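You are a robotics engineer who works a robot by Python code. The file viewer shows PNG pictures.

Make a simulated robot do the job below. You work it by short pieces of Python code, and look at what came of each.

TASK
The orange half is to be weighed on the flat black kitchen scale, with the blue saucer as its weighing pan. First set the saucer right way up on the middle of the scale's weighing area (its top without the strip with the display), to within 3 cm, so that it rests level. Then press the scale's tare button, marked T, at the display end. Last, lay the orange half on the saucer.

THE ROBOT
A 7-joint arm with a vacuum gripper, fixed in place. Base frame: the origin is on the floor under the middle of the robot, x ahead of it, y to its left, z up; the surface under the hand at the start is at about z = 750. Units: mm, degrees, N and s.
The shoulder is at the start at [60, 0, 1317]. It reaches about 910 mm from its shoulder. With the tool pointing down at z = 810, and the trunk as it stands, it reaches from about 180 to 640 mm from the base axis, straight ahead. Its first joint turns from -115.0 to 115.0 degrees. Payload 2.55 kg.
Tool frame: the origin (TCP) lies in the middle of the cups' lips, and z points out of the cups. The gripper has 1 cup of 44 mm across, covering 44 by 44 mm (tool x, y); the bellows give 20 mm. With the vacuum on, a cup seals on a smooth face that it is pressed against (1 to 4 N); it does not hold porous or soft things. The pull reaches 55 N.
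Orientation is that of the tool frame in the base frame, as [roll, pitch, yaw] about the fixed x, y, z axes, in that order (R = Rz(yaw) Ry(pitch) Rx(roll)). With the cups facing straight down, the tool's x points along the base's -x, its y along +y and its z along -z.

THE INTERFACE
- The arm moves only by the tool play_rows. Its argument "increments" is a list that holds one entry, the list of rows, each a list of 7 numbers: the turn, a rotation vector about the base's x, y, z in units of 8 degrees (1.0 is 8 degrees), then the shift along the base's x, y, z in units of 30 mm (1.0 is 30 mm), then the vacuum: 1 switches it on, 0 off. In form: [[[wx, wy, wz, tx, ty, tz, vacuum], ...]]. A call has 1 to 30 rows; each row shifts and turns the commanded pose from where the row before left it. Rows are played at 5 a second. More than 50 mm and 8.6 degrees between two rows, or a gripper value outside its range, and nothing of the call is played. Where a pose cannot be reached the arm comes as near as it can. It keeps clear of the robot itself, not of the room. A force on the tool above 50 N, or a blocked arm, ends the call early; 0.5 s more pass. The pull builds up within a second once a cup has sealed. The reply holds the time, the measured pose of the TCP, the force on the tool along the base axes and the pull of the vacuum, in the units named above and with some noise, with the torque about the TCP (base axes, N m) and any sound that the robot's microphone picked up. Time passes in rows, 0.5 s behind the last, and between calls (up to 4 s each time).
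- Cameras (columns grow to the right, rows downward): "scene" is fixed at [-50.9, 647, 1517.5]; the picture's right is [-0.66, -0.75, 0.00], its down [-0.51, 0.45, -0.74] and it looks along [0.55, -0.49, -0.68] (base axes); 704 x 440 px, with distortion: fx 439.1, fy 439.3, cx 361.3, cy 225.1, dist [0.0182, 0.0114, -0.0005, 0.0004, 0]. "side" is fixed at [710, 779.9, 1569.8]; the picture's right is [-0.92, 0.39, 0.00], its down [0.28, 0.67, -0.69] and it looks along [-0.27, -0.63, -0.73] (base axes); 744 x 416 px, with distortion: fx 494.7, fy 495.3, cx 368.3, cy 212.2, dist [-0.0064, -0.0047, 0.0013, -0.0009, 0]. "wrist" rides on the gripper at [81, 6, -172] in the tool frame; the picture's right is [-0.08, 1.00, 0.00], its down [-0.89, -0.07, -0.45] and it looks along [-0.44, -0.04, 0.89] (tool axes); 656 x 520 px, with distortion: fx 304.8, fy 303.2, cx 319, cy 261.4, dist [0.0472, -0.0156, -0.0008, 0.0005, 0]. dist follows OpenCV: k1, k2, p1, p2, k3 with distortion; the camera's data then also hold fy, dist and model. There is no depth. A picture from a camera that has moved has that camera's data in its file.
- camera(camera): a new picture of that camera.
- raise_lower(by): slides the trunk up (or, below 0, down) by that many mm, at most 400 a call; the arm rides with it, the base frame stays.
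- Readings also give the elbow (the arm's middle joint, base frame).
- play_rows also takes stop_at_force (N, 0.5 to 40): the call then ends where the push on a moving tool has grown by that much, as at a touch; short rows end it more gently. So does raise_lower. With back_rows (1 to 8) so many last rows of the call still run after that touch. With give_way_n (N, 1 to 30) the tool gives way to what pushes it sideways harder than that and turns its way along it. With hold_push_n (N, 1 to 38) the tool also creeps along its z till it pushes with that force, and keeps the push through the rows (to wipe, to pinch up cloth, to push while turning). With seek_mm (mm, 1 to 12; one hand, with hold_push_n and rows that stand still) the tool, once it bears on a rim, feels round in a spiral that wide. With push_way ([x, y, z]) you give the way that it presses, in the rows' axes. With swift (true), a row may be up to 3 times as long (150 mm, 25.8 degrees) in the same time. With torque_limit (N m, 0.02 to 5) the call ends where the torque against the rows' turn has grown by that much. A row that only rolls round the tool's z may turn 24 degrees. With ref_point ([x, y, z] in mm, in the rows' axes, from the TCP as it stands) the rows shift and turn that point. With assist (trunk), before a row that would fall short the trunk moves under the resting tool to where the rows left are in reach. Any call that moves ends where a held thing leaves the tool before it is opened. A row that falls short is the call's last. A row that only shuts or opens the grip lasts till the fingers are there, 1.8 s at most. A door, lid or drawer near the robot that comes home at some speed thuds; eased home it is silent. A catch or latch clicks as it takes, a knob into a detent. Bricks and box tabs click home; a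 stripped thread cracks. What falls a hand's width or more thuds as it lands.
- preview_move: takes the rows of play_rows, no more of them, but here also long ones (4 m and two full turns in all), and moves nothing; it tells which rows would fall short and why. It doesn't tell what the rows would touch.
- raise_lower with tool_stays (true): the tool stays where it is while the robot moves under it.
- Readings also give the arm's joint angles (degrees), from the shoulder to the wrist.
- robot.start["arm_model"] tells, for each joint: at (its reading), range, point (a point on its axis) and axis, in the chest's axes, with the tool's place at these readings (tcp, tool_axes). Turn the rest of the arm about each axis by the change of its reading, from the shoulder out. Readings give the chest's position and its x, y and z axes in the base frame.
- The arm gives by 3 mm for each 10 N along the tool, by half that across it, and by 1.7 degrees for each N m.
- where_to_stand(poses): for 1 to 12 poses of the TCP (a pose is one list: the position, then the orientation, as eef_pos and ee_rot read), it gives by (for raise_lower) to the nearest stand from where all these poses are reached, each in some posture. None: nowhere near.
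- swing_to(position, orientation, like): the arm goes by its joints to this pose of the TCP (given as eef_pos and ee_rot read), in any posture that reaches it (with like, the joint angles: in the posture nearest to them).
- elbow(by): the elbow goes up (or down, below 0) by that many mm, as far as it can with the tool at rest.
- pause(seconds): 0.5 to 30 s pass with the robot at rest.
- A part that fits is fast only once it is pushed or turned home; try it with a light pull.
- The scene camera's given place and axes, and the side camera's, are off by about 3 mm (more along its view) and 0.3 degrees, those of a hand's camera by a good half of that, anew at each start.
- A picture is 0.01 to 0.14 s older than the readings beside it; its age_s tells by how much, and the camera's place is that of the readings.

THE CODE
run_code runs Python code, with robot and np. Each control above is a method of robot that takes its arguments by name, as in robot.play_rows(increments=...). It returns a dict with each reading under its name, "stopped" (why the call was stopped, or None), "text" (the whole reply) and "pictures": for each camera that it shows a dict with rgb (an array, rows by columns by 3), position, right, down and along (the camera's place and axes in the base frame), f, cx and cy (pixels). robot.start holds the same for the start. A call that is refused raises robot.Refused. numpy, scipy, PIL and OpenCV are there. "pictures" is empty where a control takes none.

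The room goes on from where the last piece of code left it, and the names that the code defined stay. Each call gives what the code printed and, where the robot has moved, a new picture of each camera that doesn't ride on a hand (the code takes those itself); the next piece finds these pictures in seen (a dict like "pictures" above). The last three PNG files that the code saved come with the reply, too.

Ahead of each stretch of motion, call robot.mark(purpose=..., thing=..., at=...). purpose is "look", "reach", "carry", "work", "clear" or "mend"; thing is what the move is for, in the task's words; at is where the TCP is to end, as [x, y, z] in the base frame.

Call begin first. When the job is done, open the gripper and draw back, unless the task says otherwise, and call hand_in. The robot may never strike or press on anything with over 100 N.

Request:
begin()

```text
The code runs in /workdir/runs/start0.
t: 0.0
eef_pos: [461.3, -96.8, 1020.0]
ee_rot: [-180.0, -0.2, 179.9]
contact_force: [-0.4, 0.2, 0.3]
torque: [0.0, -0.01, 0.01]
pull: 0.0
joint angles: [13.6, 28.2, 16.9, 102.3, 0.0, 32.6, -13.6]
elbow: [263.6, -49.0, 1540.0]
trunk travel left (down, up): [-869.0, 121.0]
chest position: [0.9, 2.0, 1316.8]
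chest axes: [[1.0, -0.0002, -0.0009], [0.0002, 1.0, -0.0007], [0.0009, 0.0007, 1.0]]
at 0 s; pictures: scene, side
```

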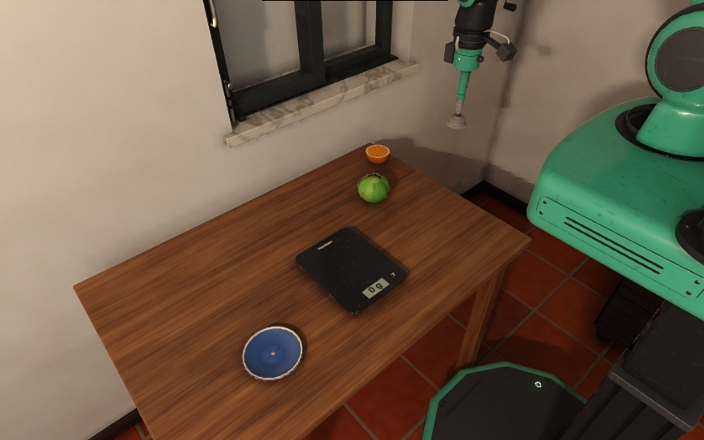

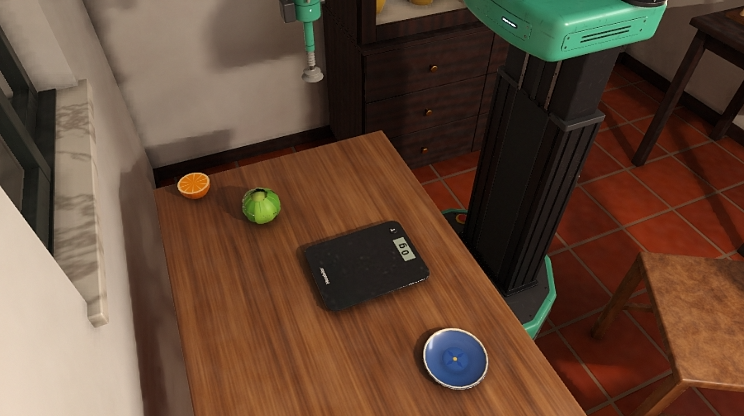

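```python
import cv2, numpy as np
from PIL import Image
print(robot.start.keys())
for k,v in robot.start.items():
    if k not in('pictures',): print(k, v)
P={}
for c in ['scene','side','wrist']:
    r=robot.camera(camera=c)
    P[c]=r['pictures'][c]
    print(c,{k:v for k,v in P[c].items() if k!='rgb'})
def crop(p,box,s,name):
    x0,y0,x1,y1=box
    im=Image.fromarray(p['rgb'][y0:y1,x0:x1]).resize(((x1-x0)*s,(y1-y0)*s),Image.BICUBIC)
    im.save(name)
crop(P['scene'],(220,130,440,400),4,'a.png')
crop(P['side'],(160,150,510,400),4,'b.png')
Image.fromarray(P['wrist']['rgb']).save('c.png')
```

```text
dict_keys(['stopped', 'text', 't', 'eef_pos', 'ee_rot', 'contact_force', 'torque', 'pull', 'joint angles', 'elbow', 'trunk travel left (down, up)', 'chest position', 'chest axes', 'pictures', 'arm_model'])
stopped None
text t: 0.0
eef_pos: [461.3, -96.8, 1020.0]
ee_rot: [-180.0, -0.2, 179.9]
contact_force: [-0.4, 0.2, 0.3]
torque: [0.0, -0.01, 0.01]
pull: 0.0
joint angles: [13.6, 28.2, 16.9, 102.3, 0.0, 32.6, -13.6]
elbow: [263.6, -49.0, 1540.0]
trunk travel left (down, up): [-869.0, 121.0]
chest position: [0.9, 2.0, 1316.8]
chest axes: [[1.0, -0.0002, -0.0009], [0.0002, 1.0, -0.0007], [0.0009, 0.0007, 1.0]]
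t 0.0
eef_pos [461.3, -96.8, 1020.0]
ee_rot [-180.0, -0.2, 179.9]
contact_force [-0.4, 0.2, 0.3]
torque [0.0, -0.01, 0.01]
pull 0.0
joint angles [13.6, 28.2, 16.9, 102.3, 0.0, 32.6, -13.6]
elbow [263.6, -49.0, 1540.0]
trunk travel left (down, up) [-869.0, 121.0]
chest position [0.9, 2.0, 1316.8]
chest axes [[1.0, -0.0002, -0.0009], [0.0002, 1.0, -0.0007], [0.0009, 0.0007, 1.0]]
arm_model {'at': [13.6, 28.21, 16.87, 102.29, 0.0, 32.64, -13.59], 'range': [[-112.0, 112.0], [-18.0, 155.0], [-26.0, 95.0], [2.0, 147.0], [-164.0, 164.0], [-115.0, 55.0], [-172.0, 172.0]], 'point': [[58.9, -0.8, -99.7], [58.8, -0.9, 0.3], [130.7, -18.4, 138.6], [263.1, -50.5, 224.1], [345.5, -70.4, 158.3], [458.4, -97.6, -22.8], [458.5, -97.5, -92.8]], 'axis': [[0.0009, 0.0007, -1.0], [0.2351, 0.972, 0.0009], [0.2351, 0.972, 0.0009], [0.2351, 0.972, 0.0009], [0.525, -0.1262, -0.8417], [0.2351, 0.972, 0.0009], [0.0009, 0.0007, -1.0]], 'slides': [False, False, False, False, False, False, False], 'tcp': [458.6, -97.4, -295.8], 'tool_axes': [[-1.0, 0.0002, -0.0009], [0.0002, 1.0, 0.0007], [0.0009, 0.0007, -1.0]]}
scene {'position': array([ -50.9,  647. , 1517.5]), 'right': array([-0.6635, -0.7482,  0.    ]), 'down': array([-0.5061,  0.4488, -0.7365]), 'along': array([ 0.5511, -0.4887, -0.6764]), 'f': 439.1, 'cx': 361.3, 'cy': 225.1, 'fy': 439.3, 'dist': array([ 0.0182,  0.0114, -0.0005,  0.0004,  0.    ]), 'model': 'radial', 'age_s': 0.103}
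side {'position': array([ 710. ,  779.9, 1569.8]), 'right': array([-0.9203,  0.3913,  0.    ]), 'down': array([ 0.2847,  0.6697, -0.6859]), 'along': array([-0.2684, -0.6312, -0.7277]), 'f': 494.7, 'cx': 368.3, 'cy': 212.2, 'fy': 495.3, 'dist': array([-0.0064, -0.0047,  0.0013, -0.0009,  0.    ]), 'model': 'radial', 'age_s': 0.094}
wrist {'position': array([ 379.8,  -89.1, 1193.2]), 'right': array([ 0.0808,  0.9967, -0.0013]), 'down': array([ 0.893 , -0.0718,  0.4443]), 'along': array([ 0.4429, -0.0371, -0.8959]), 'f': 304.8, 'cx': 319.0, 'cy': 261.4, 'fy': 303.2, 'dist': array([ 0.0472, -0.0156, -0.0008,  0.0005,  0.    ]), 'model': 'radial', 'age_s': 0.039}
at 0 s; pictures: a.png, b.png, c.png
```

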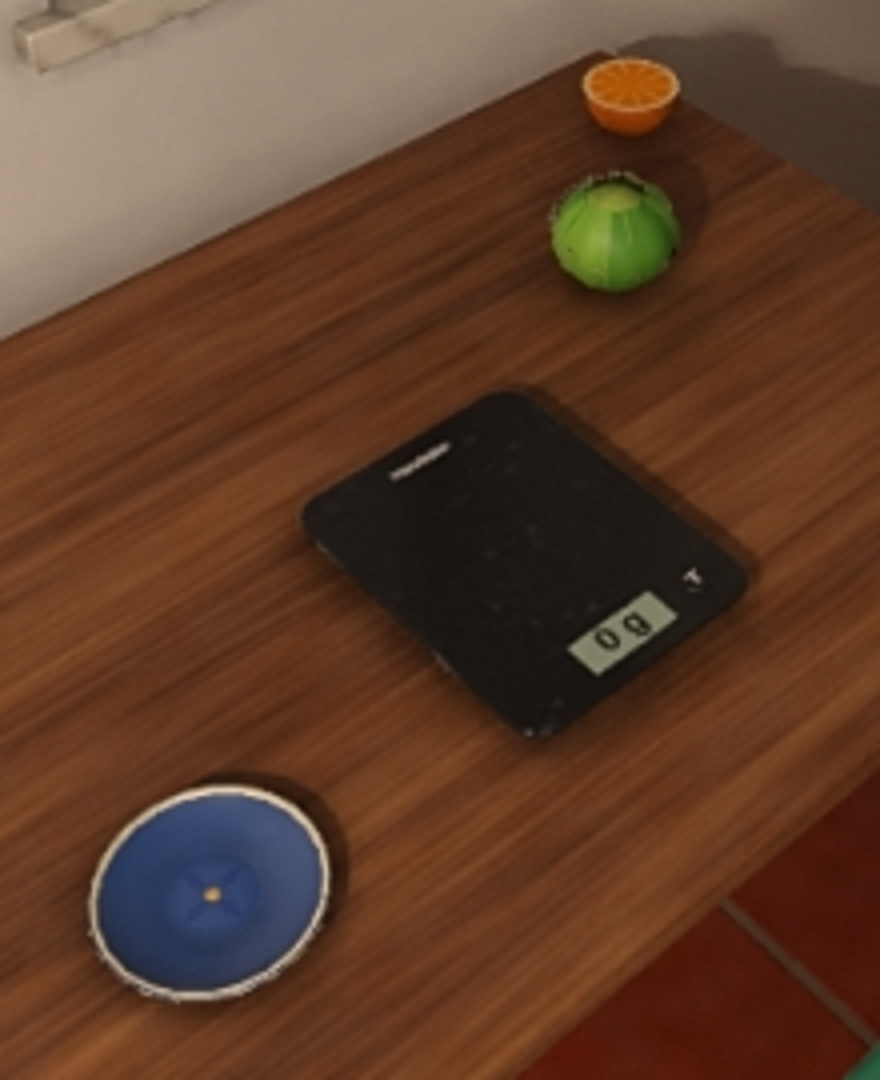

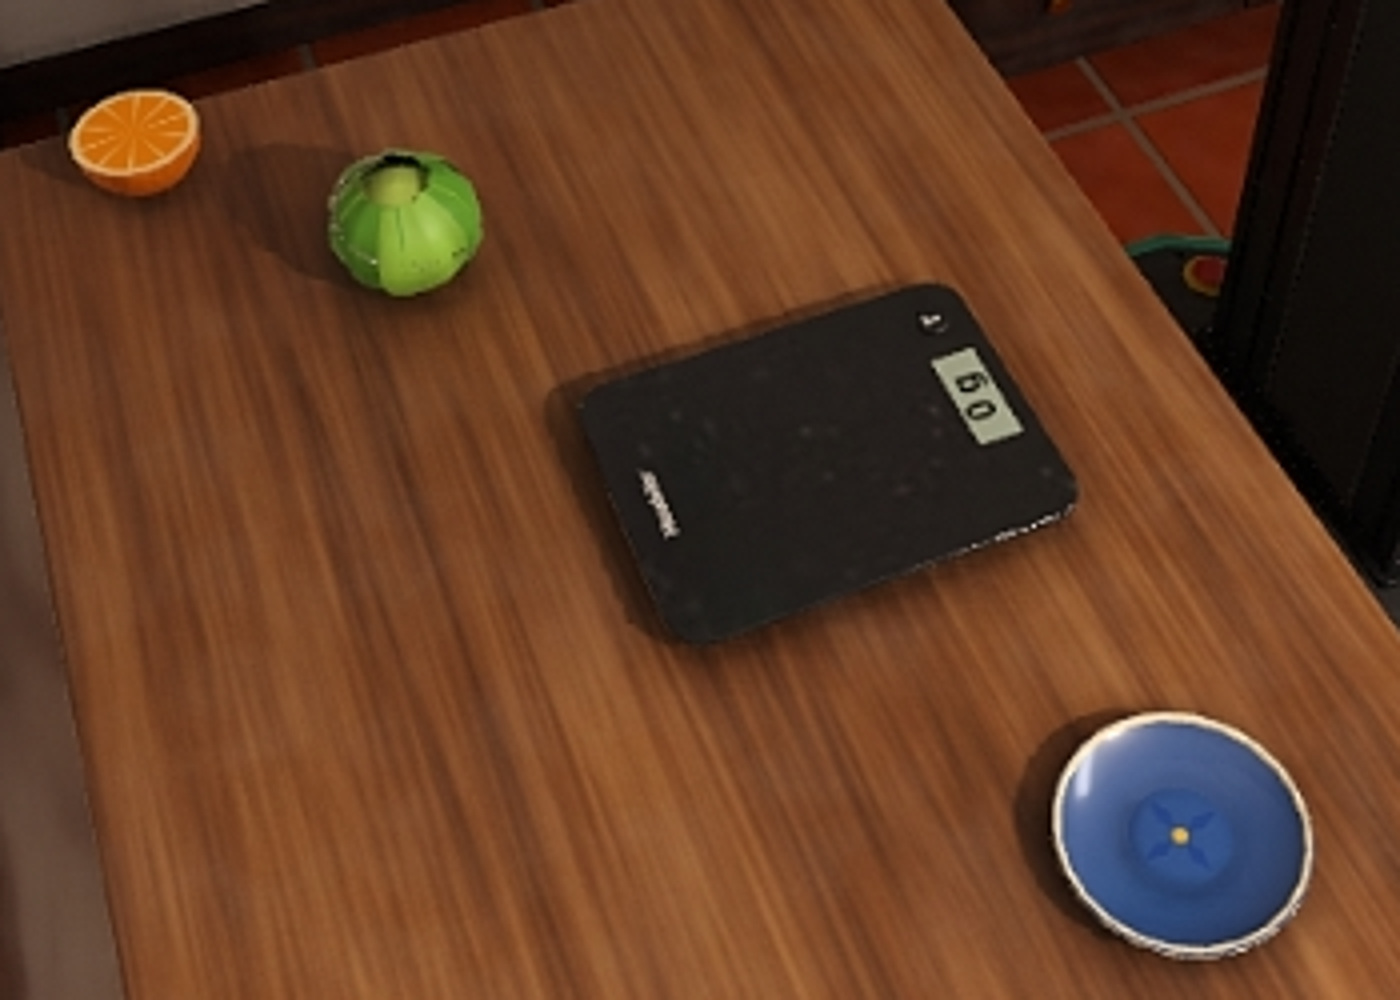

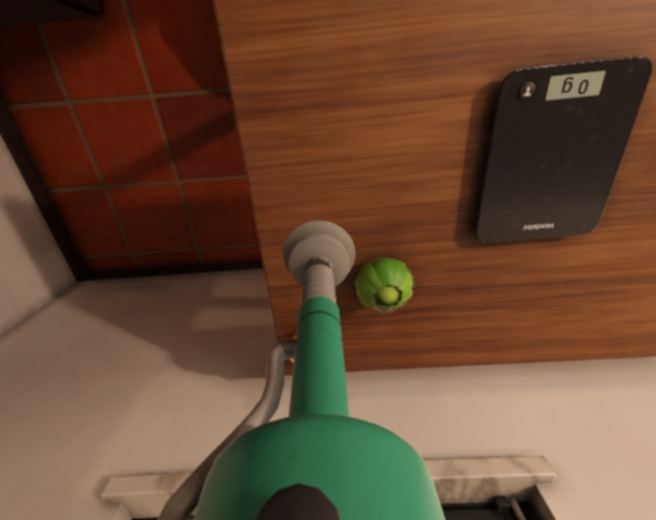

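```python
def Kof(p): return np.array([[p['f'],0,p['cx']],[0,p['fy'],p['cy']],[0,0,1.]])
def Rof(p): return np.array([p['right'],p['down'],p['along']],float)
def ray(p,uv):
    n=cv2.undistortPoints(np.array([[uv]],float),Kof(p),np.array(p['dist'],float))[0,0]
    d=Rof(p).T@np.array([n[0],n[1],1]); return np.array(p['position'],float),d/np.linalg.norm(d)
def onz(p,uv,z):
    o,d=ray(p,uv); return o+d*(z-o[2])/d[2]
def tri(*obs):
    A=np.zeros((3,3));b=np.zeros(3);rs=[]
    for p,uv in obs:
        o,d=ray(p,uv);M=np.eye(3)-np.outer(d,d);A+=M;b+=M@o;rs.append((o,M))
    X=np.linalg.solve(A,b)
    return X.round(1),[round(float(np.linalg.norm(M@(X-o))),1) for o,M in rs]
def proj(p,X):
    X=np.atleast_2d(np.array(X,float));c=(X-p['position'])@Rof(p).T
    return cv2.projectPoints(c,np.zeros(3),np.zeros(3),Kof(p),np.array(p['dist'],float))[0][:,0]
def A(u,v): return (220+(u+.5)/4-.5,130+(v+.5)/4-.5)
def B(u,v): return (160+(u+.5)/4-.5,150+(v+.5)/4-.5)
sc,sd,wr=P['scene'],P['side'],P['wrist']
print('saucer dot',tri((sc,A(212,894)),(sd,B(1180,835))))
print('T',tri((sc,A(693,577)),(sd,B(931,320))),tri((sc,A(693,577)),(sd,B(931,320)),(wr,(528,90))))
print('orange',tri((sc,A(631,83)),(sd,B(134,133))))
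print('logo',tri((sc,A(421,461)),(sd,B(657,504))),tri((sc,A(421,461)),(sd,B(657,504)),(wr,(538,226))))
print('green',tri((sc,A(618,197)),(sd,B(396,183)),(wr,(388,296))))
for a,b,c in [((569,648),(981,444),(601,96)),((597,675),(1023,432),(606,71)),((677,616),(974,348),(550,76)),((650,591),(932,360),(546,101))]:
    print('disp',tri((sc,A(*a)),(sd,B(*b))),tri((sc,A(*a)),(sd,B(*b)),(wr,c)))
def ortho(p,xr,yr,z,s=3):
    # image up = +x, left = +y
    xs=np.arange(xr[1],xr[0],-1/s); ys=np.arange(yr[1],yr[0],-1/s)
    Y,X=np.meshgrid(ys,xs)
    uv=proj(p,np.c_[X.ravel(),Y.ravel(),np.full(X.size,z)]).reshape(*X.shape,2).astype(np.float32)
    return cv2.remap(p['rgb'],uv[...,0],uv[...,1],cv2.INTER_CUBIC)
def grid(im,xr,yr,s=3,step=20):
    im=im.copy()
    for x in range(int(np.ceil(xr[0]/step)*step),xr[1],step):
        r=int((xr[1]-x)*s); cv2.line(im,(0,r),(8,r),(255,255,0),1); cv2.putText(im,str(x),(10,r+4),0,.4,(255,255,0),1)
    for y in range(int(np.ceil(yr[0]/step)*step),yr[1],step):
        c=int((yr[1]-y)*s); cv2.line(im,(c,0),(c,8),(255,255,0),1); cv2.putText(im,str(y),(c-12,20),0,.4,(255,255,0),1)
    return im
xr,yr=(300,620),(120,400)
ims=[grid(ortho(p,xr,yr,772,2),xr,yr,2) for p in (sc,sd,wr)]
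Image.fromarray(np.hstack(ims)).save('a.png')
```

```text
saucer dot (array([408.8, 465.9, 758.5]), [4.4, 4.4])
T (array([389.3, 160.1, 773.5]), [2.9, 2.9]) (array([386.7, 158.5, 771.7]), [4.4, 3.4, 4.7])
orange (array([ 755.8, -133.4,  793. ]), [1.3, 1.3])
logo (array([563.9, 216.2, 772.1]), [3.4, 3.4]) (array([562.5, 214.1, 768.6]), [4.5, 4.0, 4.1])
green (array([631.6,  -8. , 817.5]), [3.2, 2.3, 1.8])
disp (array([399.7, 243.5, 770.1]), [3.1, 3.1]) (array([398.5, 243.9, 770.7]), [3.0, 3.5, 1.9])
disp (array([376.4, 244.3, 769.6]), [2.9, 2.9]) (array([374.4, 243.6, 768.7]), [3.6, 3.3, 3.5])
disp (array([375.9, 185.5, 771.8]), [2.9, 2.9]) (array([373.9, 182.8, 768.5]), [4.8, 2.8, 4.2])
disp (array([399.4, 183.5, 770.8]), [2.9, 2.9]) (array([398.2, 182.8, 769.8]), [3.3, 3.0, 2.3])
at 0 s; pictures: a.png
```

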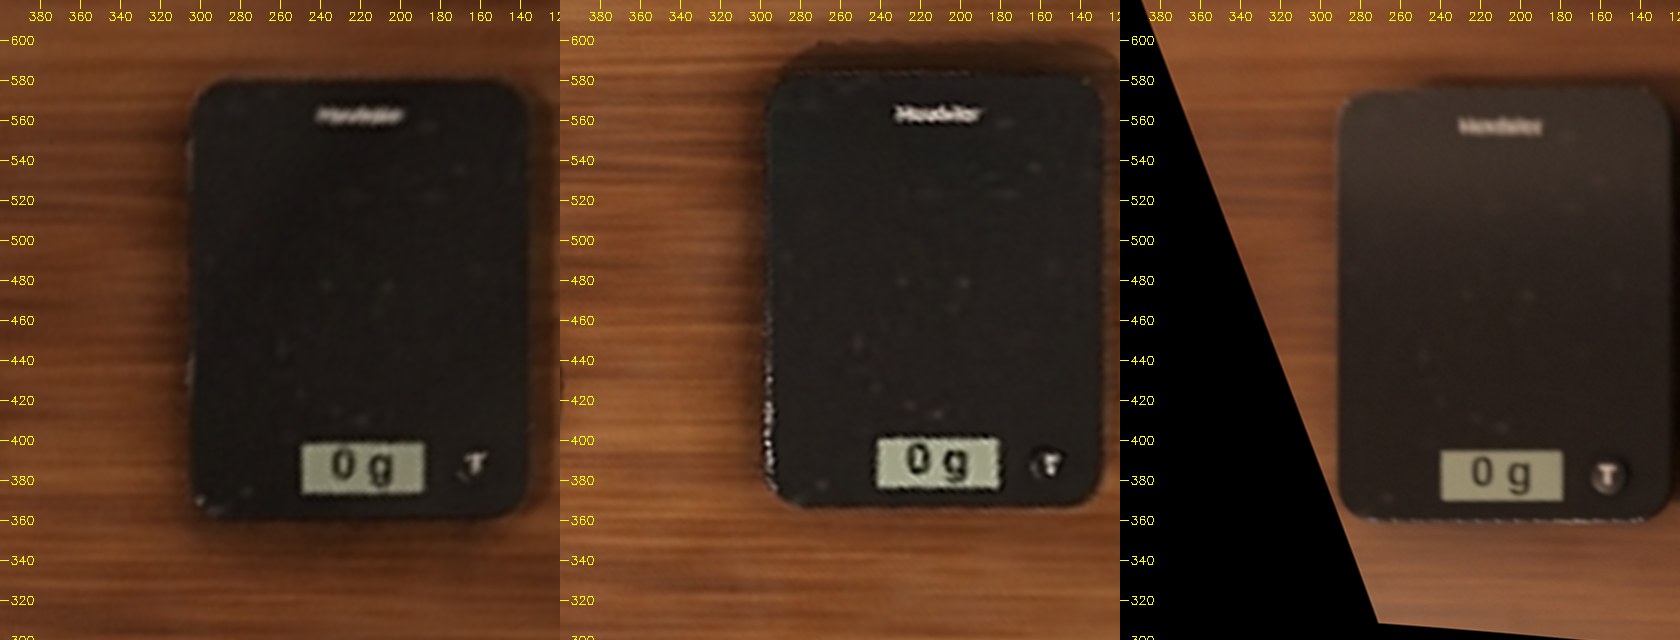

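```python
crop(P['scene'],(200,0,560,200),4,'a.png')
crop(P['side'],(0,0,360,340),3,'b.png')
for poses in ([[408,464,755,180,0,180]],[[408,464,755,180,0,180],[408,464,850,180,0,180],[495,211,770,180,0,180],[386,157,760,180,0,180]],[[755,-135,785,180,0,180]],
  [[408,464,750,180,0,180],[408,464,850,180,0,180],[495,211,770,180,0,180],[386,157,760,180,0,180],[755,-135,780,180,0,180],[755,-135,900,180,0,180]]):
    print(robot.where_to_stand(poses=poses))
print('table', [onz(sc,uv,750).round() for uv in [(74,286),(369,143),(531,239)]],[onz(sd,uv,750).round() for uv in [(155,189),(382,131)]])
ims=[grid(ortho(p,(320,500),(380,550),778,3),(320,500),(380,550),3) for p in (sc,sd)]+[grid(ortho(p,(670,850),(-200,-70),792,3),(670,850),(-200,-70),3) for p in (sc,sd)]
Image.fromarray(np.hstack(ims)).save('c.png')
```

```text
{'stopped': None, 'text': 'by: -200.0', 'by': -200.0, 'pictures': {}}
{'stopped': None, 'text': 'by: None', 'by': None, 'pictures': {}}
{'stopped': None, 'text': 'by: None', 'by': None, 'pictures': {}}
{'stopped': None, 'text': 'by: None', 'by': None, 'pictures': {}}
table [array([849., 704., 750.]), array([ 852., -187.,  750.]), array([ 256., -190.,  750.])] [array([ 846., -200.,  750.]), array([ 256., -193.,  750.])]
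at 0 s; pictures: scene, side, a.png, b.png, c.png
```

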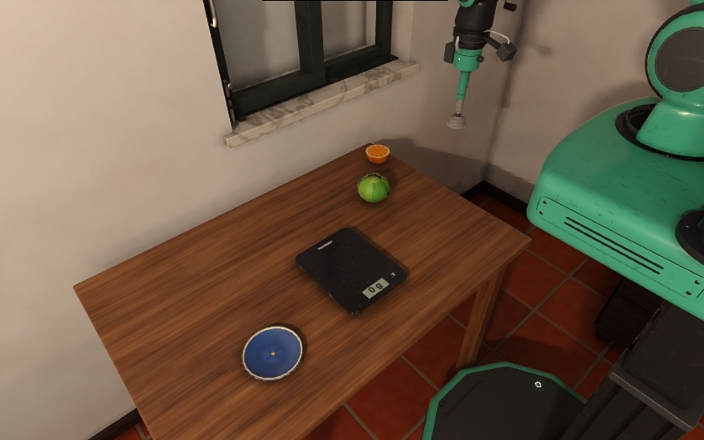

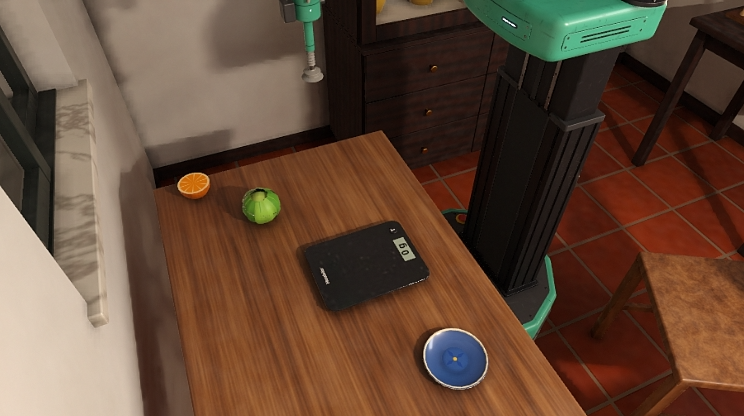

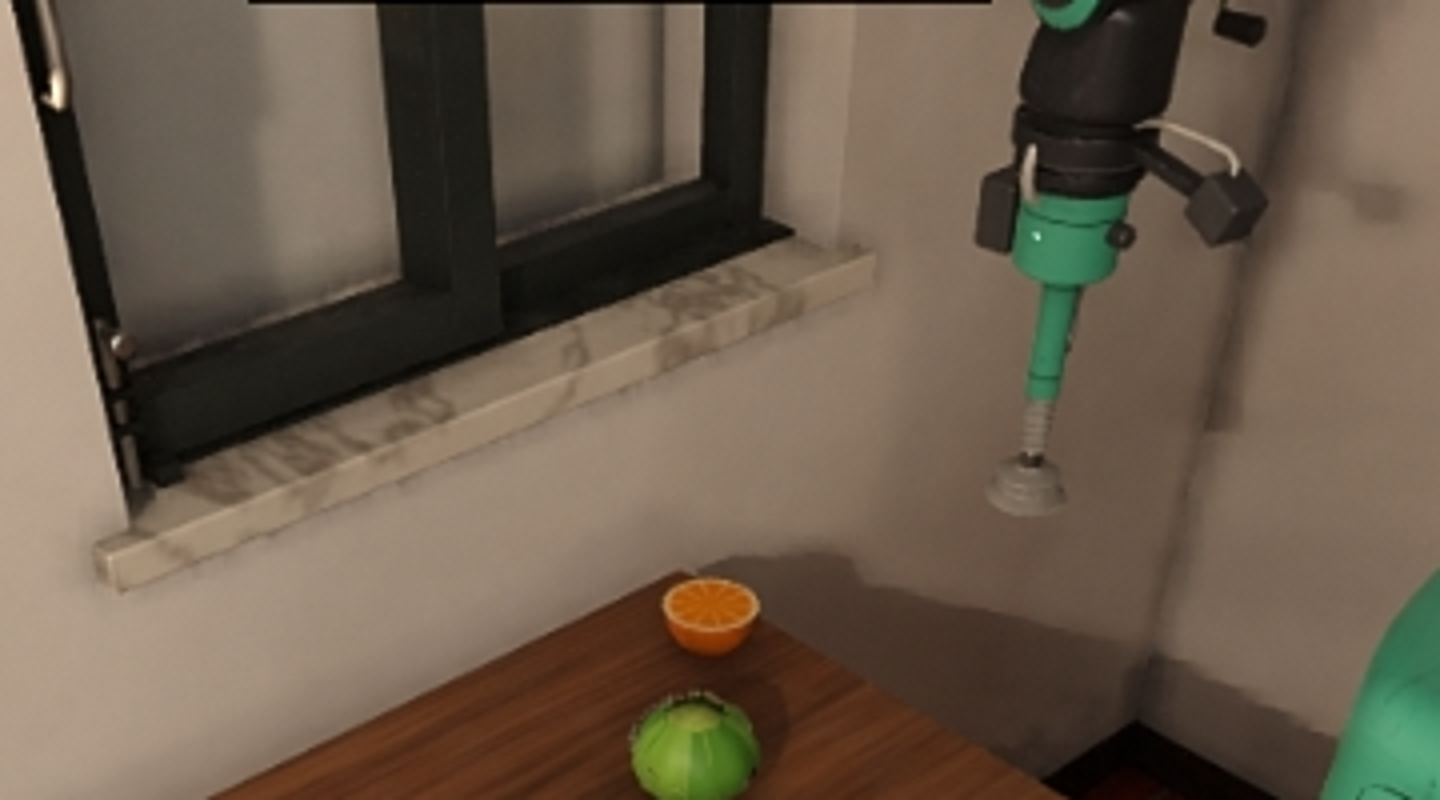

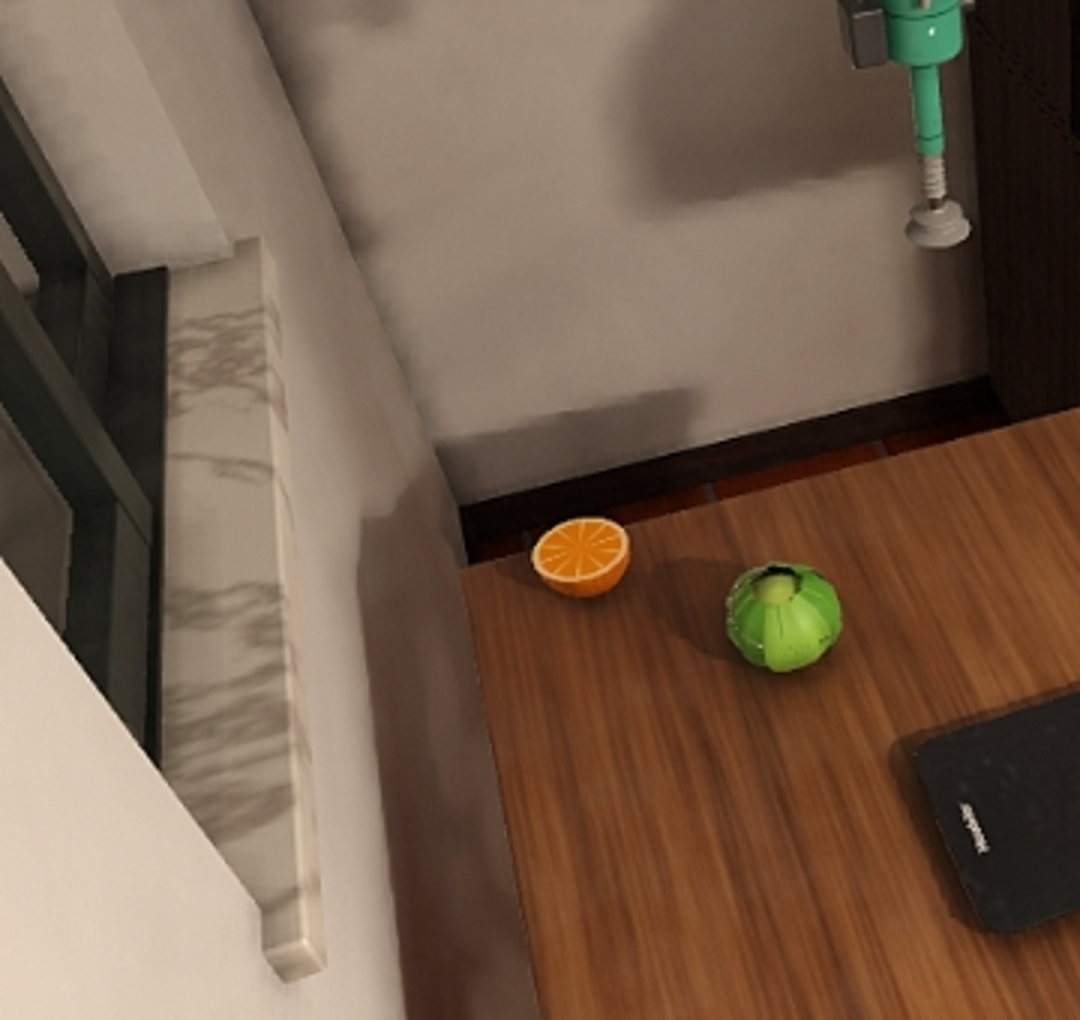

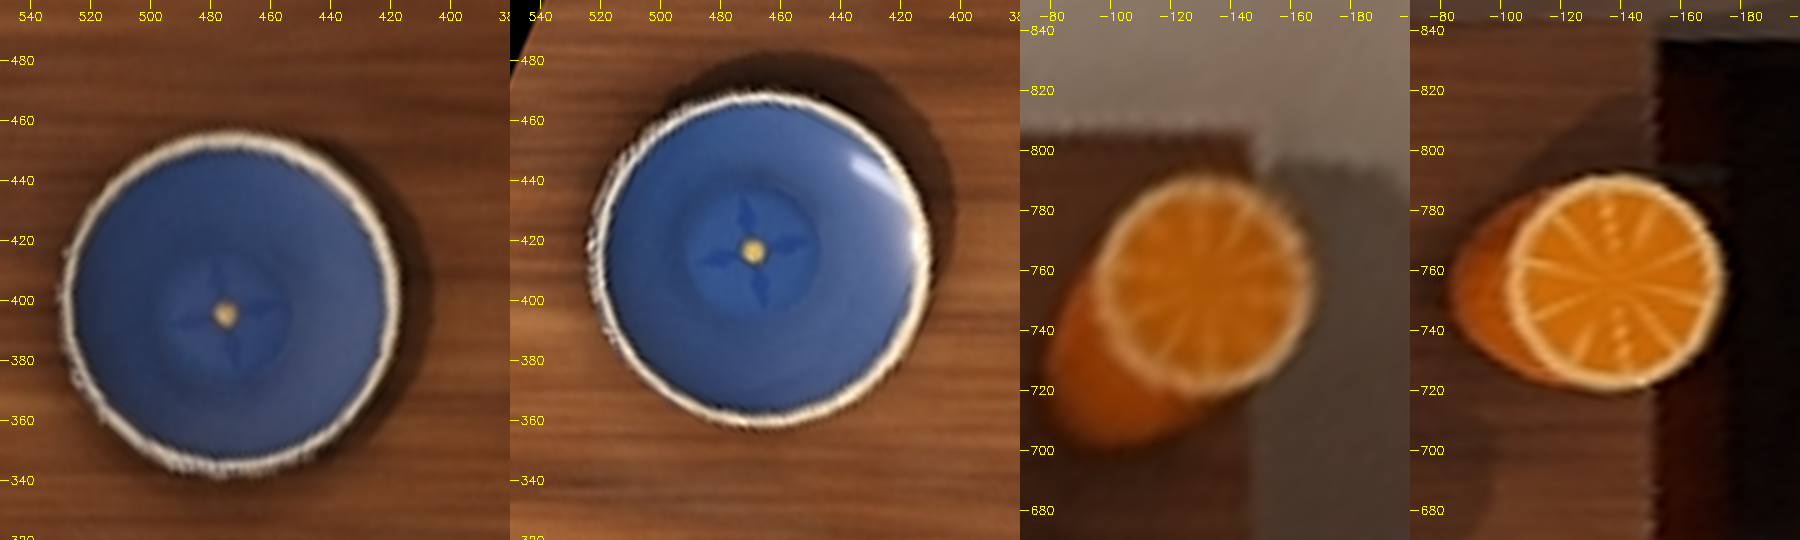

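```python
from scipy.spatial.transform import Rotation as Rot
from scipy.optimize import least_squares
am=robot.start['arm_model']
def fk(q):
    T=np.eye(4);pts=[]
    for i in range(7):
        a=np.array(am['axis'][i]);p=np.array(am['point'][i])
        pts.append((T@np.r_[p,1])[:3])
        R=Rot.from_rotvec(a/np.linalg.norm(a)*np.radians(q[i]-am['at'][i])).as_matrix()
        M=np.eye(4);M[:3,:3]=R;M[:3,3]=p-R@p;T=T@M
    return (T@np.r_[am['tcp'],1])[:3],T[:3,:3]@np.array(am['tool_axes']).T,pts
R0=Rot.from_euler('xyz',[180,0,180],degrees=True)
def ori(az,tilt,yaw=0):
    ax=np.array([np.sin(np.radians(az)),-np.cos(np.radians(az)),0])
    return Rot.from_rotvec(ax*np.radians(tilt))*Rot.from_euler('z',yaw,degrees=True)*R0
def pose(p,R): return [float(v) for v in list(p)+list(R.as_euler('xyz',degrees=True))]
print(ori(-11,20).apply([0,0,1]))
for z in (750,755,780,800,830,860):
    print('saucer',z,robot.where_to_stand(poses=[pose([408,464,z],R0)])['by'],robot.where_to_stand(poses=[pose([408,464,z],ori(53,3))])['by'],robot.where_to_stand(poses=[pose([408,464,z],ori(53,6))])['by'])
for p in ([495,211,770],[386,157,760]): print(p,robot.where_to_stand(poses=[pose(p,R0)])['by'])
for t in (10,14,16,18,20,22,25,28,32):
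    print('orange',t,robot.where_to_stand(poses=[pose([755,-135,788],ori(-11,t))])['by'],robot.where_to_stand(poses=[pose([742,-133,785],ori(-11,t))])['by'])
p0=np.array(robot.start['eef_pos'])
for tgt in ([408,464,900],[408,464,860],[408,464,800],[408,464,750],[755,-135,790]):
    d=(np.array(tgt)-p0)/30
    print(tgt,robot.preview_move(increments=[[[0,0,0,*map(float,d),0]]])['text'])
print('sill',tri((sc,(200+118/4,562/4)),(sd,(305/3,940/3))),tri((sc,(200+875/4,254/4)),(sd,(260/3,238/3))))
```

```text
[ 0.33573627 -0.06526052 -0.93969262]
saucer 750 -200.0 -300.0 -300.0
saucer 755 -200.0 -300.0 -300.0
saucer 780 -200.0 -200.0 -200.0
saucer 800 -200.0 -200.0 -200.0
saucer 830 -100.0 -200.0 -200.0
saucer 860 -100.0 -200.0 -200.0
[495, 211, 770] -100.0
[386, 157, 760] 0.0
orange 10 None None
orange 14 None None
orange 16 None None
orange 18 None None
orange 20 None -300.0
orange 22 None -200.0
orange 25 -200.0 -300.0
orange 28 -300.0 -300.0
orange 32 -300.0 -300.0
[408, 464, 900] every row is in reach
[408, 464, 860] every row is in reach
[408, 464, 800] every row is in reach
[408, 464, 750] would fall short: row 1 (row 1: the arm is stretched; short by 24.0 mm and 0.0 degrees; the last pose is in reach with the trunk moved by -50.0 mm; with assist the robot looks for a place from which the rows are in reach)
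[755, -135, 790] would fall short: row 1 (row 1: joint 6 at its end (1 is at the shoulder); short by 137.0 mm and 0.0 degrees; no clear posture reaches the last pose from here; with assist the robot looks for a place from which the rows are in reach)
sill (array([929.9, 238.7, 900. ]), [2.8, 2.8]) (array([ 930.3, -486.3,  904.8]), [0.8, 0.8])
at 0 s; pictures: scene, side
```

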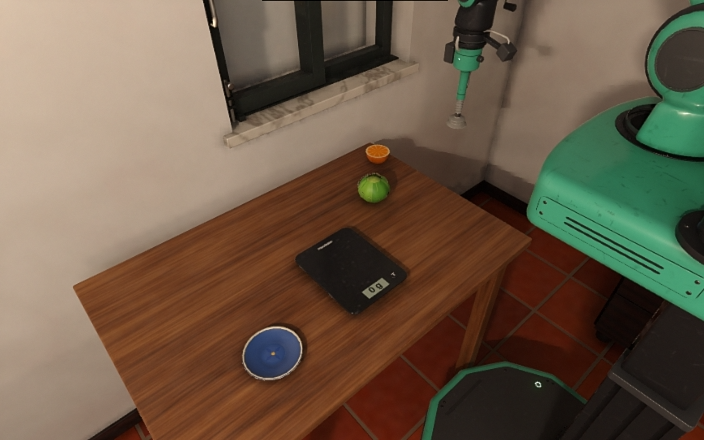

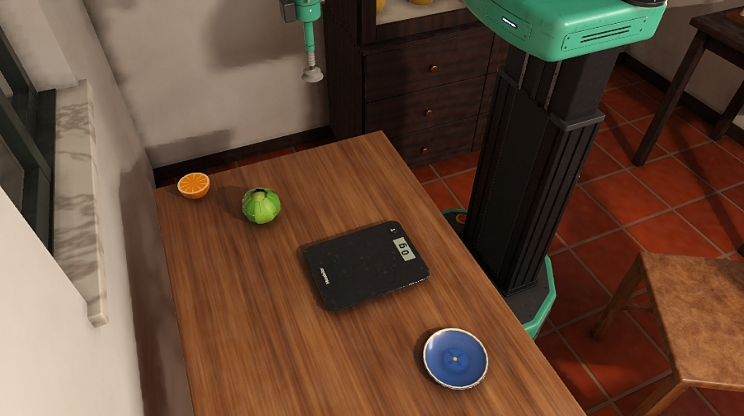

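```python
last=robot.start
def show(r):
    global last
    last=r; print(r['text']); return r
def cur(): return np.array(last['eef_pos'],float),Rot.from_euler('xyz',last['ee_rot'],degrees=True)
def bez(pts,t):
    pts=[np.array(p,float) for p in pts]
    while len(pts)>1: pts=[a*(1-t)+b*t for a,b in zip(pts,pts[1:])]
    return pts[0]
def rows_to(ctrl,R1=None,vac=0,vmax=42,n=None,p0=None,Rs=None,rot_span=(0,1)):
    pc,Rc=cur()
    if p0 is None:p0=pc
    if Rs is None:Rs=Rc
    C=np.array([bez([p0]+list(ctrl),t) for t in np.linspace(0,1,400)])
    s=np.r_[0,np.cumsum(np.linalg.norm(np.diff(C,axis=0),axis=1))]
    if n is None: n=int(min(30,max(4,np.ceil(s[-1]*1.35/vmax))))
    u=(np.arange(n)+.5)/n; w=np.sin(np.pi/2*np.clip(np.minimum(u,1-u)/.33,0,1)); f=np.r_[0,np.cumsum(w)/w.sum()]
    W=np.array([np.interp(f*s[-1],s,C[:,k]) for k in range(3)]).T
    rv=np.zeros(3) if R1 is None else np.degrees((R1*Rs.inv()).as_rotvec())
    g=np.clip((f-rot_span[0])/(rot_span[1]-rot_span[0]),0,1)
    return [[*map(float,rv*(g[i+1]-g[i])/8),*map(float,(W[i+1]-W[i])/30),vac] for i in range(n)]
def wrist(name='c.png',s=2):
    p=robot.camera(camera='wrist')['pictures']['wrist']
    Image.fromarray(p['rgb']).resize((656*s,520*s),Image.BICUBIC).save(name); return p
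robot.mark(purpose='reach',thing='blue saucer',at=[410,440,855])
show(robot.raise_lower(by=-100))
rows=rows_to([[440,200,920],[412,400,910],[410,440,855]],R0)
pv=robot.preview_move(increments=[rows])['text'];print(pv)
if pv.startswith('every'):
    show(robot.play_rows(increments=[rows]))
    w1=wrist()
```

```text
t: 1.8
eef_pos: [460.7, -97.0, 920.4]
ee_rot: [-179.9, -0.2, 179.9]
contact_force: [-0.9, -0.9, -0.8]
torque: [0.04, -0.01, -0.01]
pull: 0.2
joint angles: [13.6, 28.2, 17.1, 102.0, -0.1, 32.7, -13.5]
elbow: [264.3, -46.8, 1442.6]
trunk travel left (down, up): [-769.0, 221.0]
chest position: [1.3, 0.6, 1217.8]
chest axes: [[1.0, 0.0, -0.0009], [0.0, 1.0, -0.0007], [0.0009, 0.0007, 1.0]]
every row is in reach
t: 6.5
eef_pos: [408.4, 441.7, 855.1]
ee_rot: [179.9, 0.1, 180.0]
contact_force: [0.2, 0.0, -0.1]
torque: [-0.01, 0.0, -0.01]
pull: 0.1
joint angles: [-51.5, 61.4, 8.6, 61.4, 0.0, 48.3, 51.6]
elbow: [242.4, 232.8, 1310.5]
joints allow a turn about the tool's z of: [120.0, -220.0]
trunk travel left (down, up): [-769.0, 221.0]
chest position: [1.5, 3.9, 1216.3]
chest axes: [[1.0, 0.0, -0.0008], [0.0, 1.0, -0.0029], [0.0008, 0.0029, 1.0]]
at 7 s; pictures: scene, side, c.png
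```

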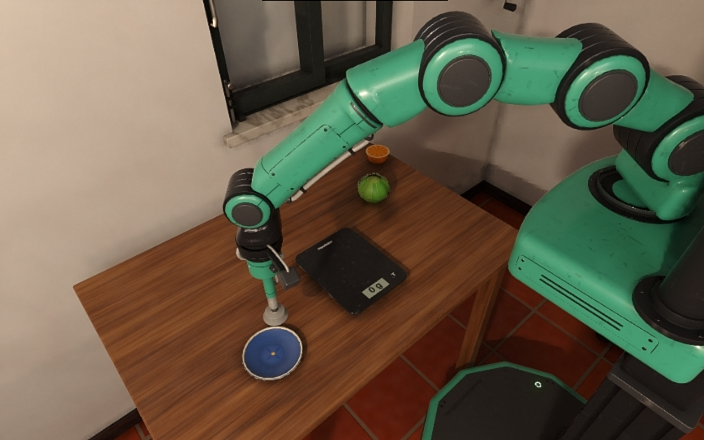

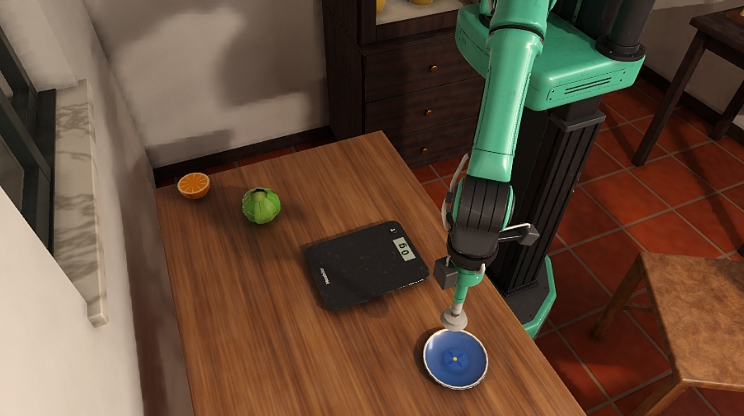

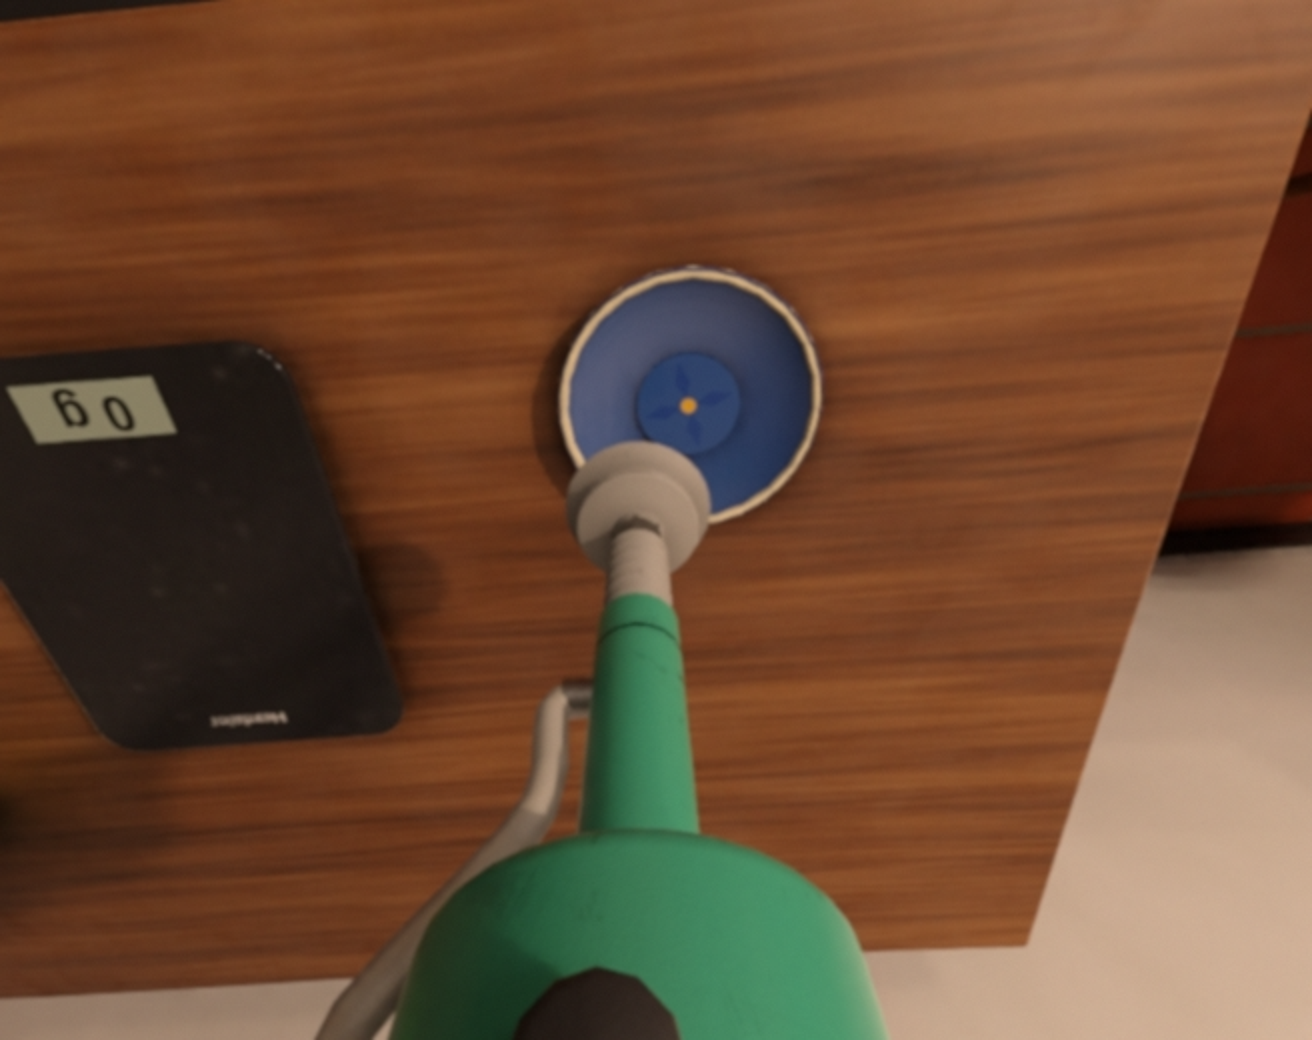

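```python
def C2(u,v): return ((u+.5)/2-.5,(v+.5)/2-.5)
print(proj(w1,last['eef_pos'])*2, proj(wr,robot.start['eef_pos'])*2)
print('dot',tri((sc,A(212,894)),(sd,B(1180,835)),(w1,C2(688,405))),[onz(w1,C2(688,405),z).round(1) for z in (754,758,762)])
print('logo',tri((wr,(538,226)),(w1,C2(248,719))))
for c,d in [((601,96),(177,433)),((606,71),(153,376)),((550,76),(7,387)),((546,101),(37,444))]: print(tri((wr,c),(w1,C2(*d))))
# bundle adjustment with priors
obs={'dot':{'sc':A(212,894),'sd':B(1180,835),'w1':C2(688,405)},
'T':{'sc':A(693,577),'sd':B(931,320),'wr':(528,90)},
'orange':{'sc':A(631,83),'sd':B(134,133)},
'logo':{'sc':A(421,461),'sd':B(657,504),'wr':(538,226),'w1':C2(248,719)},
'd0':{'sc':A(569,648),'sd':B(981,444),'wr':(600,95.5),'w1':C2(177,433)},
'd1':{'sc':A(597,675),'sd':B(1023,432),'wr':(606,70.5),'w1':C2(153,376)},
'd2':{'sc':A(677,616),'sd':B(974,348),'wr':(550,75.5),'w1':C2(7,387)},
'd3':{'sc':A(650,591),'sd':B(932,360),'wr':(545.5,100.5),'w1':C2(37,444)},
'tc':{'sc':(74,286),'w1':C2(1027,944)},
'tc2':{'sc':(531,238.5),'sd':(382,130.5)},
'sill':{'sc':(200+118/4-.4,562/4-.4),'sd':(305/3-.3,940/3-.3)}}
cams={'sc':sc,'sd':sd,'wr':wr,'w1':w1}
def adj(p,x):
    q=dict(p);R=Rof(p);R2=Rot.from_rotvec(np.radians(x[:3])).as_matrix()@R
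    q['right'],q['down'],q['along']=R2;q['position']=p['position']+R.T@x[3:];return q
def camidx(k): return 0 if k=='sc' else 1 if k=='sd' else 2
def bundle():
    names=list(obs)
    X0=np.concatenate([tri(*[(cams[k],uv) for k,uv in obs[n].items()])[0] for n in names])
    def res(x):
        r=list(x[:18]/np.array(([.3]*3+[3,3,5])*2+[.18]*3+[1.8,1.8,3]))
        cc={k:adj(p,x[6*camidx(k):6*camidx(k)+6]) for k,p in cams.items()}
        for i,n in enumerate(names):
            for k,uv in obs[n].items(): r+=list((proj(cc[k],x[18+3*i:21+3*i])[0]-uv)/.5)
        return np.array(r)
    s=least_squares(res,np.r_[np.zeros(18),X0])
    print(s.x[:18].reshape(3,6).round(2),np.sqrt(np.mean(s.fun**2)))
    for i,n in enumerate(names): print(n,s.x[18+3*i:21+3*i].round(1))
    return s.x[:18].reshape(3,6)
E=bundle()
def circ(c,r,n=60,R=None):
    t=np.linspace(0,2*np.pi,n);Q=np.c_[r*np.cos(t),r*np.sin(t),0*t]
    return np.array(c)+(Q if R is None else R.apply(Q))
def over(p,curves,box,s):
    x0,y0,x1,y1=box
    im=cv2.resize(p['rgb'][y0:y1,x0:x1],None,fx=s,fy=s,interpolation=cv2.INTER_CUBIC)
    for Q in curves:
        for u,v in proj(p,Q): cv2.circle(im,(int(round((u-x0+.5)*s-.5)),int(round((v-y0+.5)*s-.5))),1,(255,0,0),-1)
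    return im
cu=[circ(last['eef_pos'],22)]
Image.fromarray(np.hstack([over(adj(w1,E[2]),cu,(270,200,370,300),6),over(adj(seen['scene'],E[0]),cu,(250,290,300,340),12),over(adj(seen['side'],E[1]),cu,(430,295,480,345),12)])).save('a.png')
```

```text
[[637.50123193 507.58098689]] [[635.24964615 511.33813899]]
dot (array([407.4, 465.2, 756.8]), [4.8, 4.5, 2.6]) [array([405.5, 464.8, 754. ]), array([404.4, 464.5, 758. ]), array([403.3, 464.3, 762. ])]
logo (array([559.6, 212.9, 768.9]), [1.5, 1.5])
(array([396.7, 243.8, 771. ]), [0.1, 0.1])
(array([371.8, 242.8, 768.9]), [0.8, 0.8])
(array([371.5, 181.2, 768.4]), [1.5, 1.5])
(array([396.7, 182.2, 770. ]), [0.9, 0.9])
[[ 0.03 -0.24 -0.09  1.64 -0.5   3.5 ]
 [-0.01 -0.1  -0.    1.62  0.99 -4.44]
 [ 0.06  0.03 -0.24 -0.06  0.3   0.39]] 0.5511139144111656
dot [405.7 464.5 756.6]
T [384.4 157.9 771.8]
orange [ 754.3 -141.1  787.3]
logo [560.8 212.3 768.9]
d0 [397.1 243.1 770. ]
d1 [372.6 243.1 768.9]
d2 [372.2 182.  768.5]
d3 [397.1 182.1 769.5]
tc [842.4 696.4 752. ]
tc2 [ 252.  -192.8  751.1]
sill [932.3 232.1 894.1]
at 7 s; pictures: a.png
```

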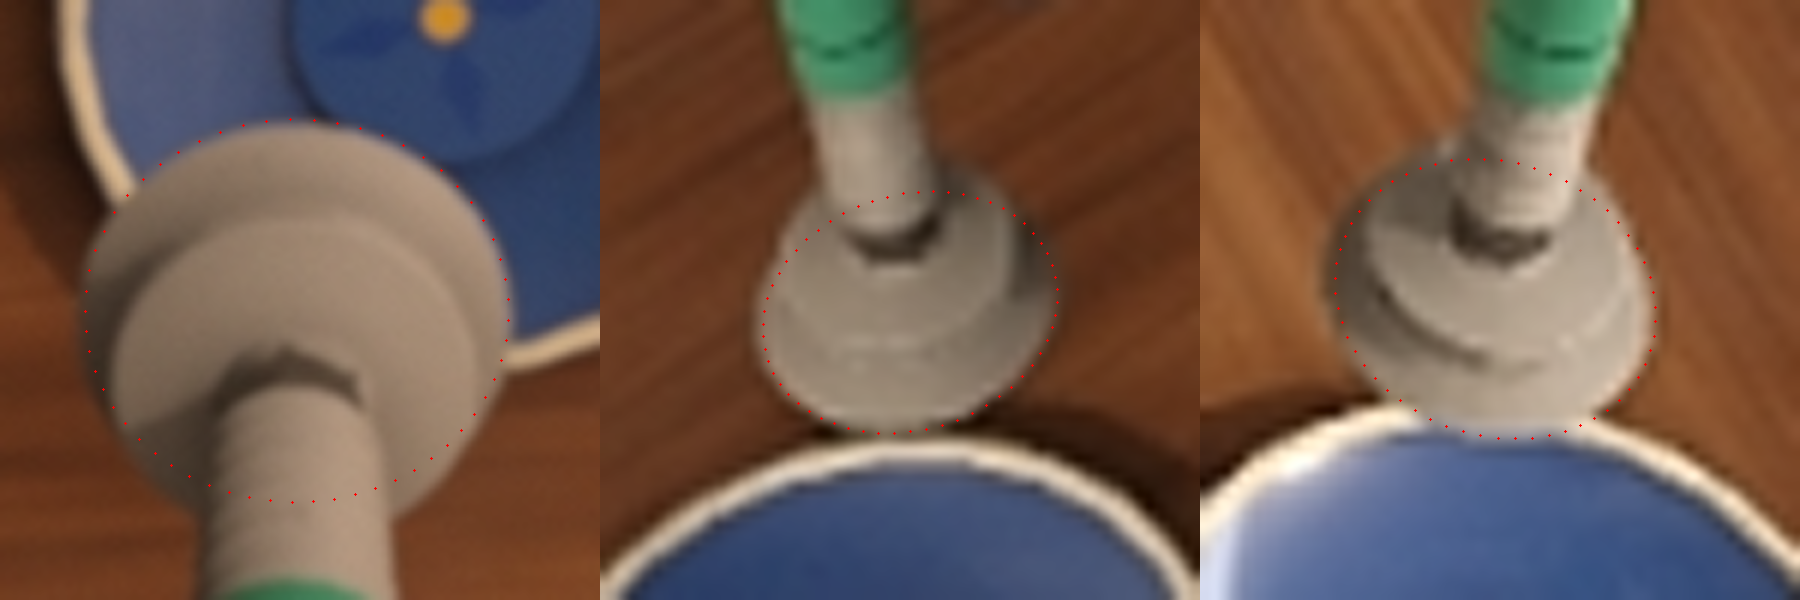

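```python
robot.mark(purpose='reach',thing='blue saucer',at=[405.5,464.5,754])
show(robot.play_rows(increments=[rows_to([[405.5,464.5,825],[405.5,464.5,768]],R0,n=6)]))
p,_=cur()
dx,dy=(405.5-p[0])/30,(464.5-p[1])/30
rows=[[0,0,0,float(dx),float(dy),-4/30,1]]+[[0,0,0,0,0,-3/30,1]]*8
show(robot.play_rows(increments=[rows],stop_at_force=3))
w2=wrist()
```

```text
t: 8.2
eef_pos: [407.5, 463.8, 768.8]
ee_rot: [179.9, 0.1, 180.0]
contact_force: [0.4, 1.2, 0.4]
torque: [-0.03, -0.02, -0.01]
pull: 0.0
joint angles: [-53.1, 79.2, 5.8, 46.2, 0.0, 48.6, 53.1]
elbow: [250.5, 253.0, 1223.5]
joints allow a turn about the tool's z of: [120.0, -220.0]
trunk travel left (down, up): [-769.0, 221.0]
chest position: [1.6, 4.1, 1216.3]
chest axes: [[1.0, 0.0, -0.0008], [0.0, 1.0, -0.0031], [0.0008, 0.0031, 1.0]]
t: 9.5
eef_pos: [402.8, 461.8, 763.1]
ee_rot: [179.9, 0.1, 180.0]
contact_force: [0.3, 0.1, -1.4]
torque: [0.01, 0.0, -0.02]
pull: 55.2
joint angles: [-53.4, 81.4, 5.2, 44.2, 0.0, 49.2, 53.4]
elbow: [244.2, 255.0, 1213.4]
joints allow a turn about the tool's z of: [120.0, -220.0]
trunk travel left (down, up): [-769.0, 221.0]
chest position: [-1.7, 1.0, 1218.1]
chest axes: [[1.0, 0.0, 0.0018], [0.0, 1.0, -0.0001], [-0.0018, 0.0001, 1.0]]
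stopped in row 4: the force on the tool changed by as much as was asked; the commanded pose now lies on the row's line, as far along as the tool got
at 9 s; pictures: scene, side, c.png
```

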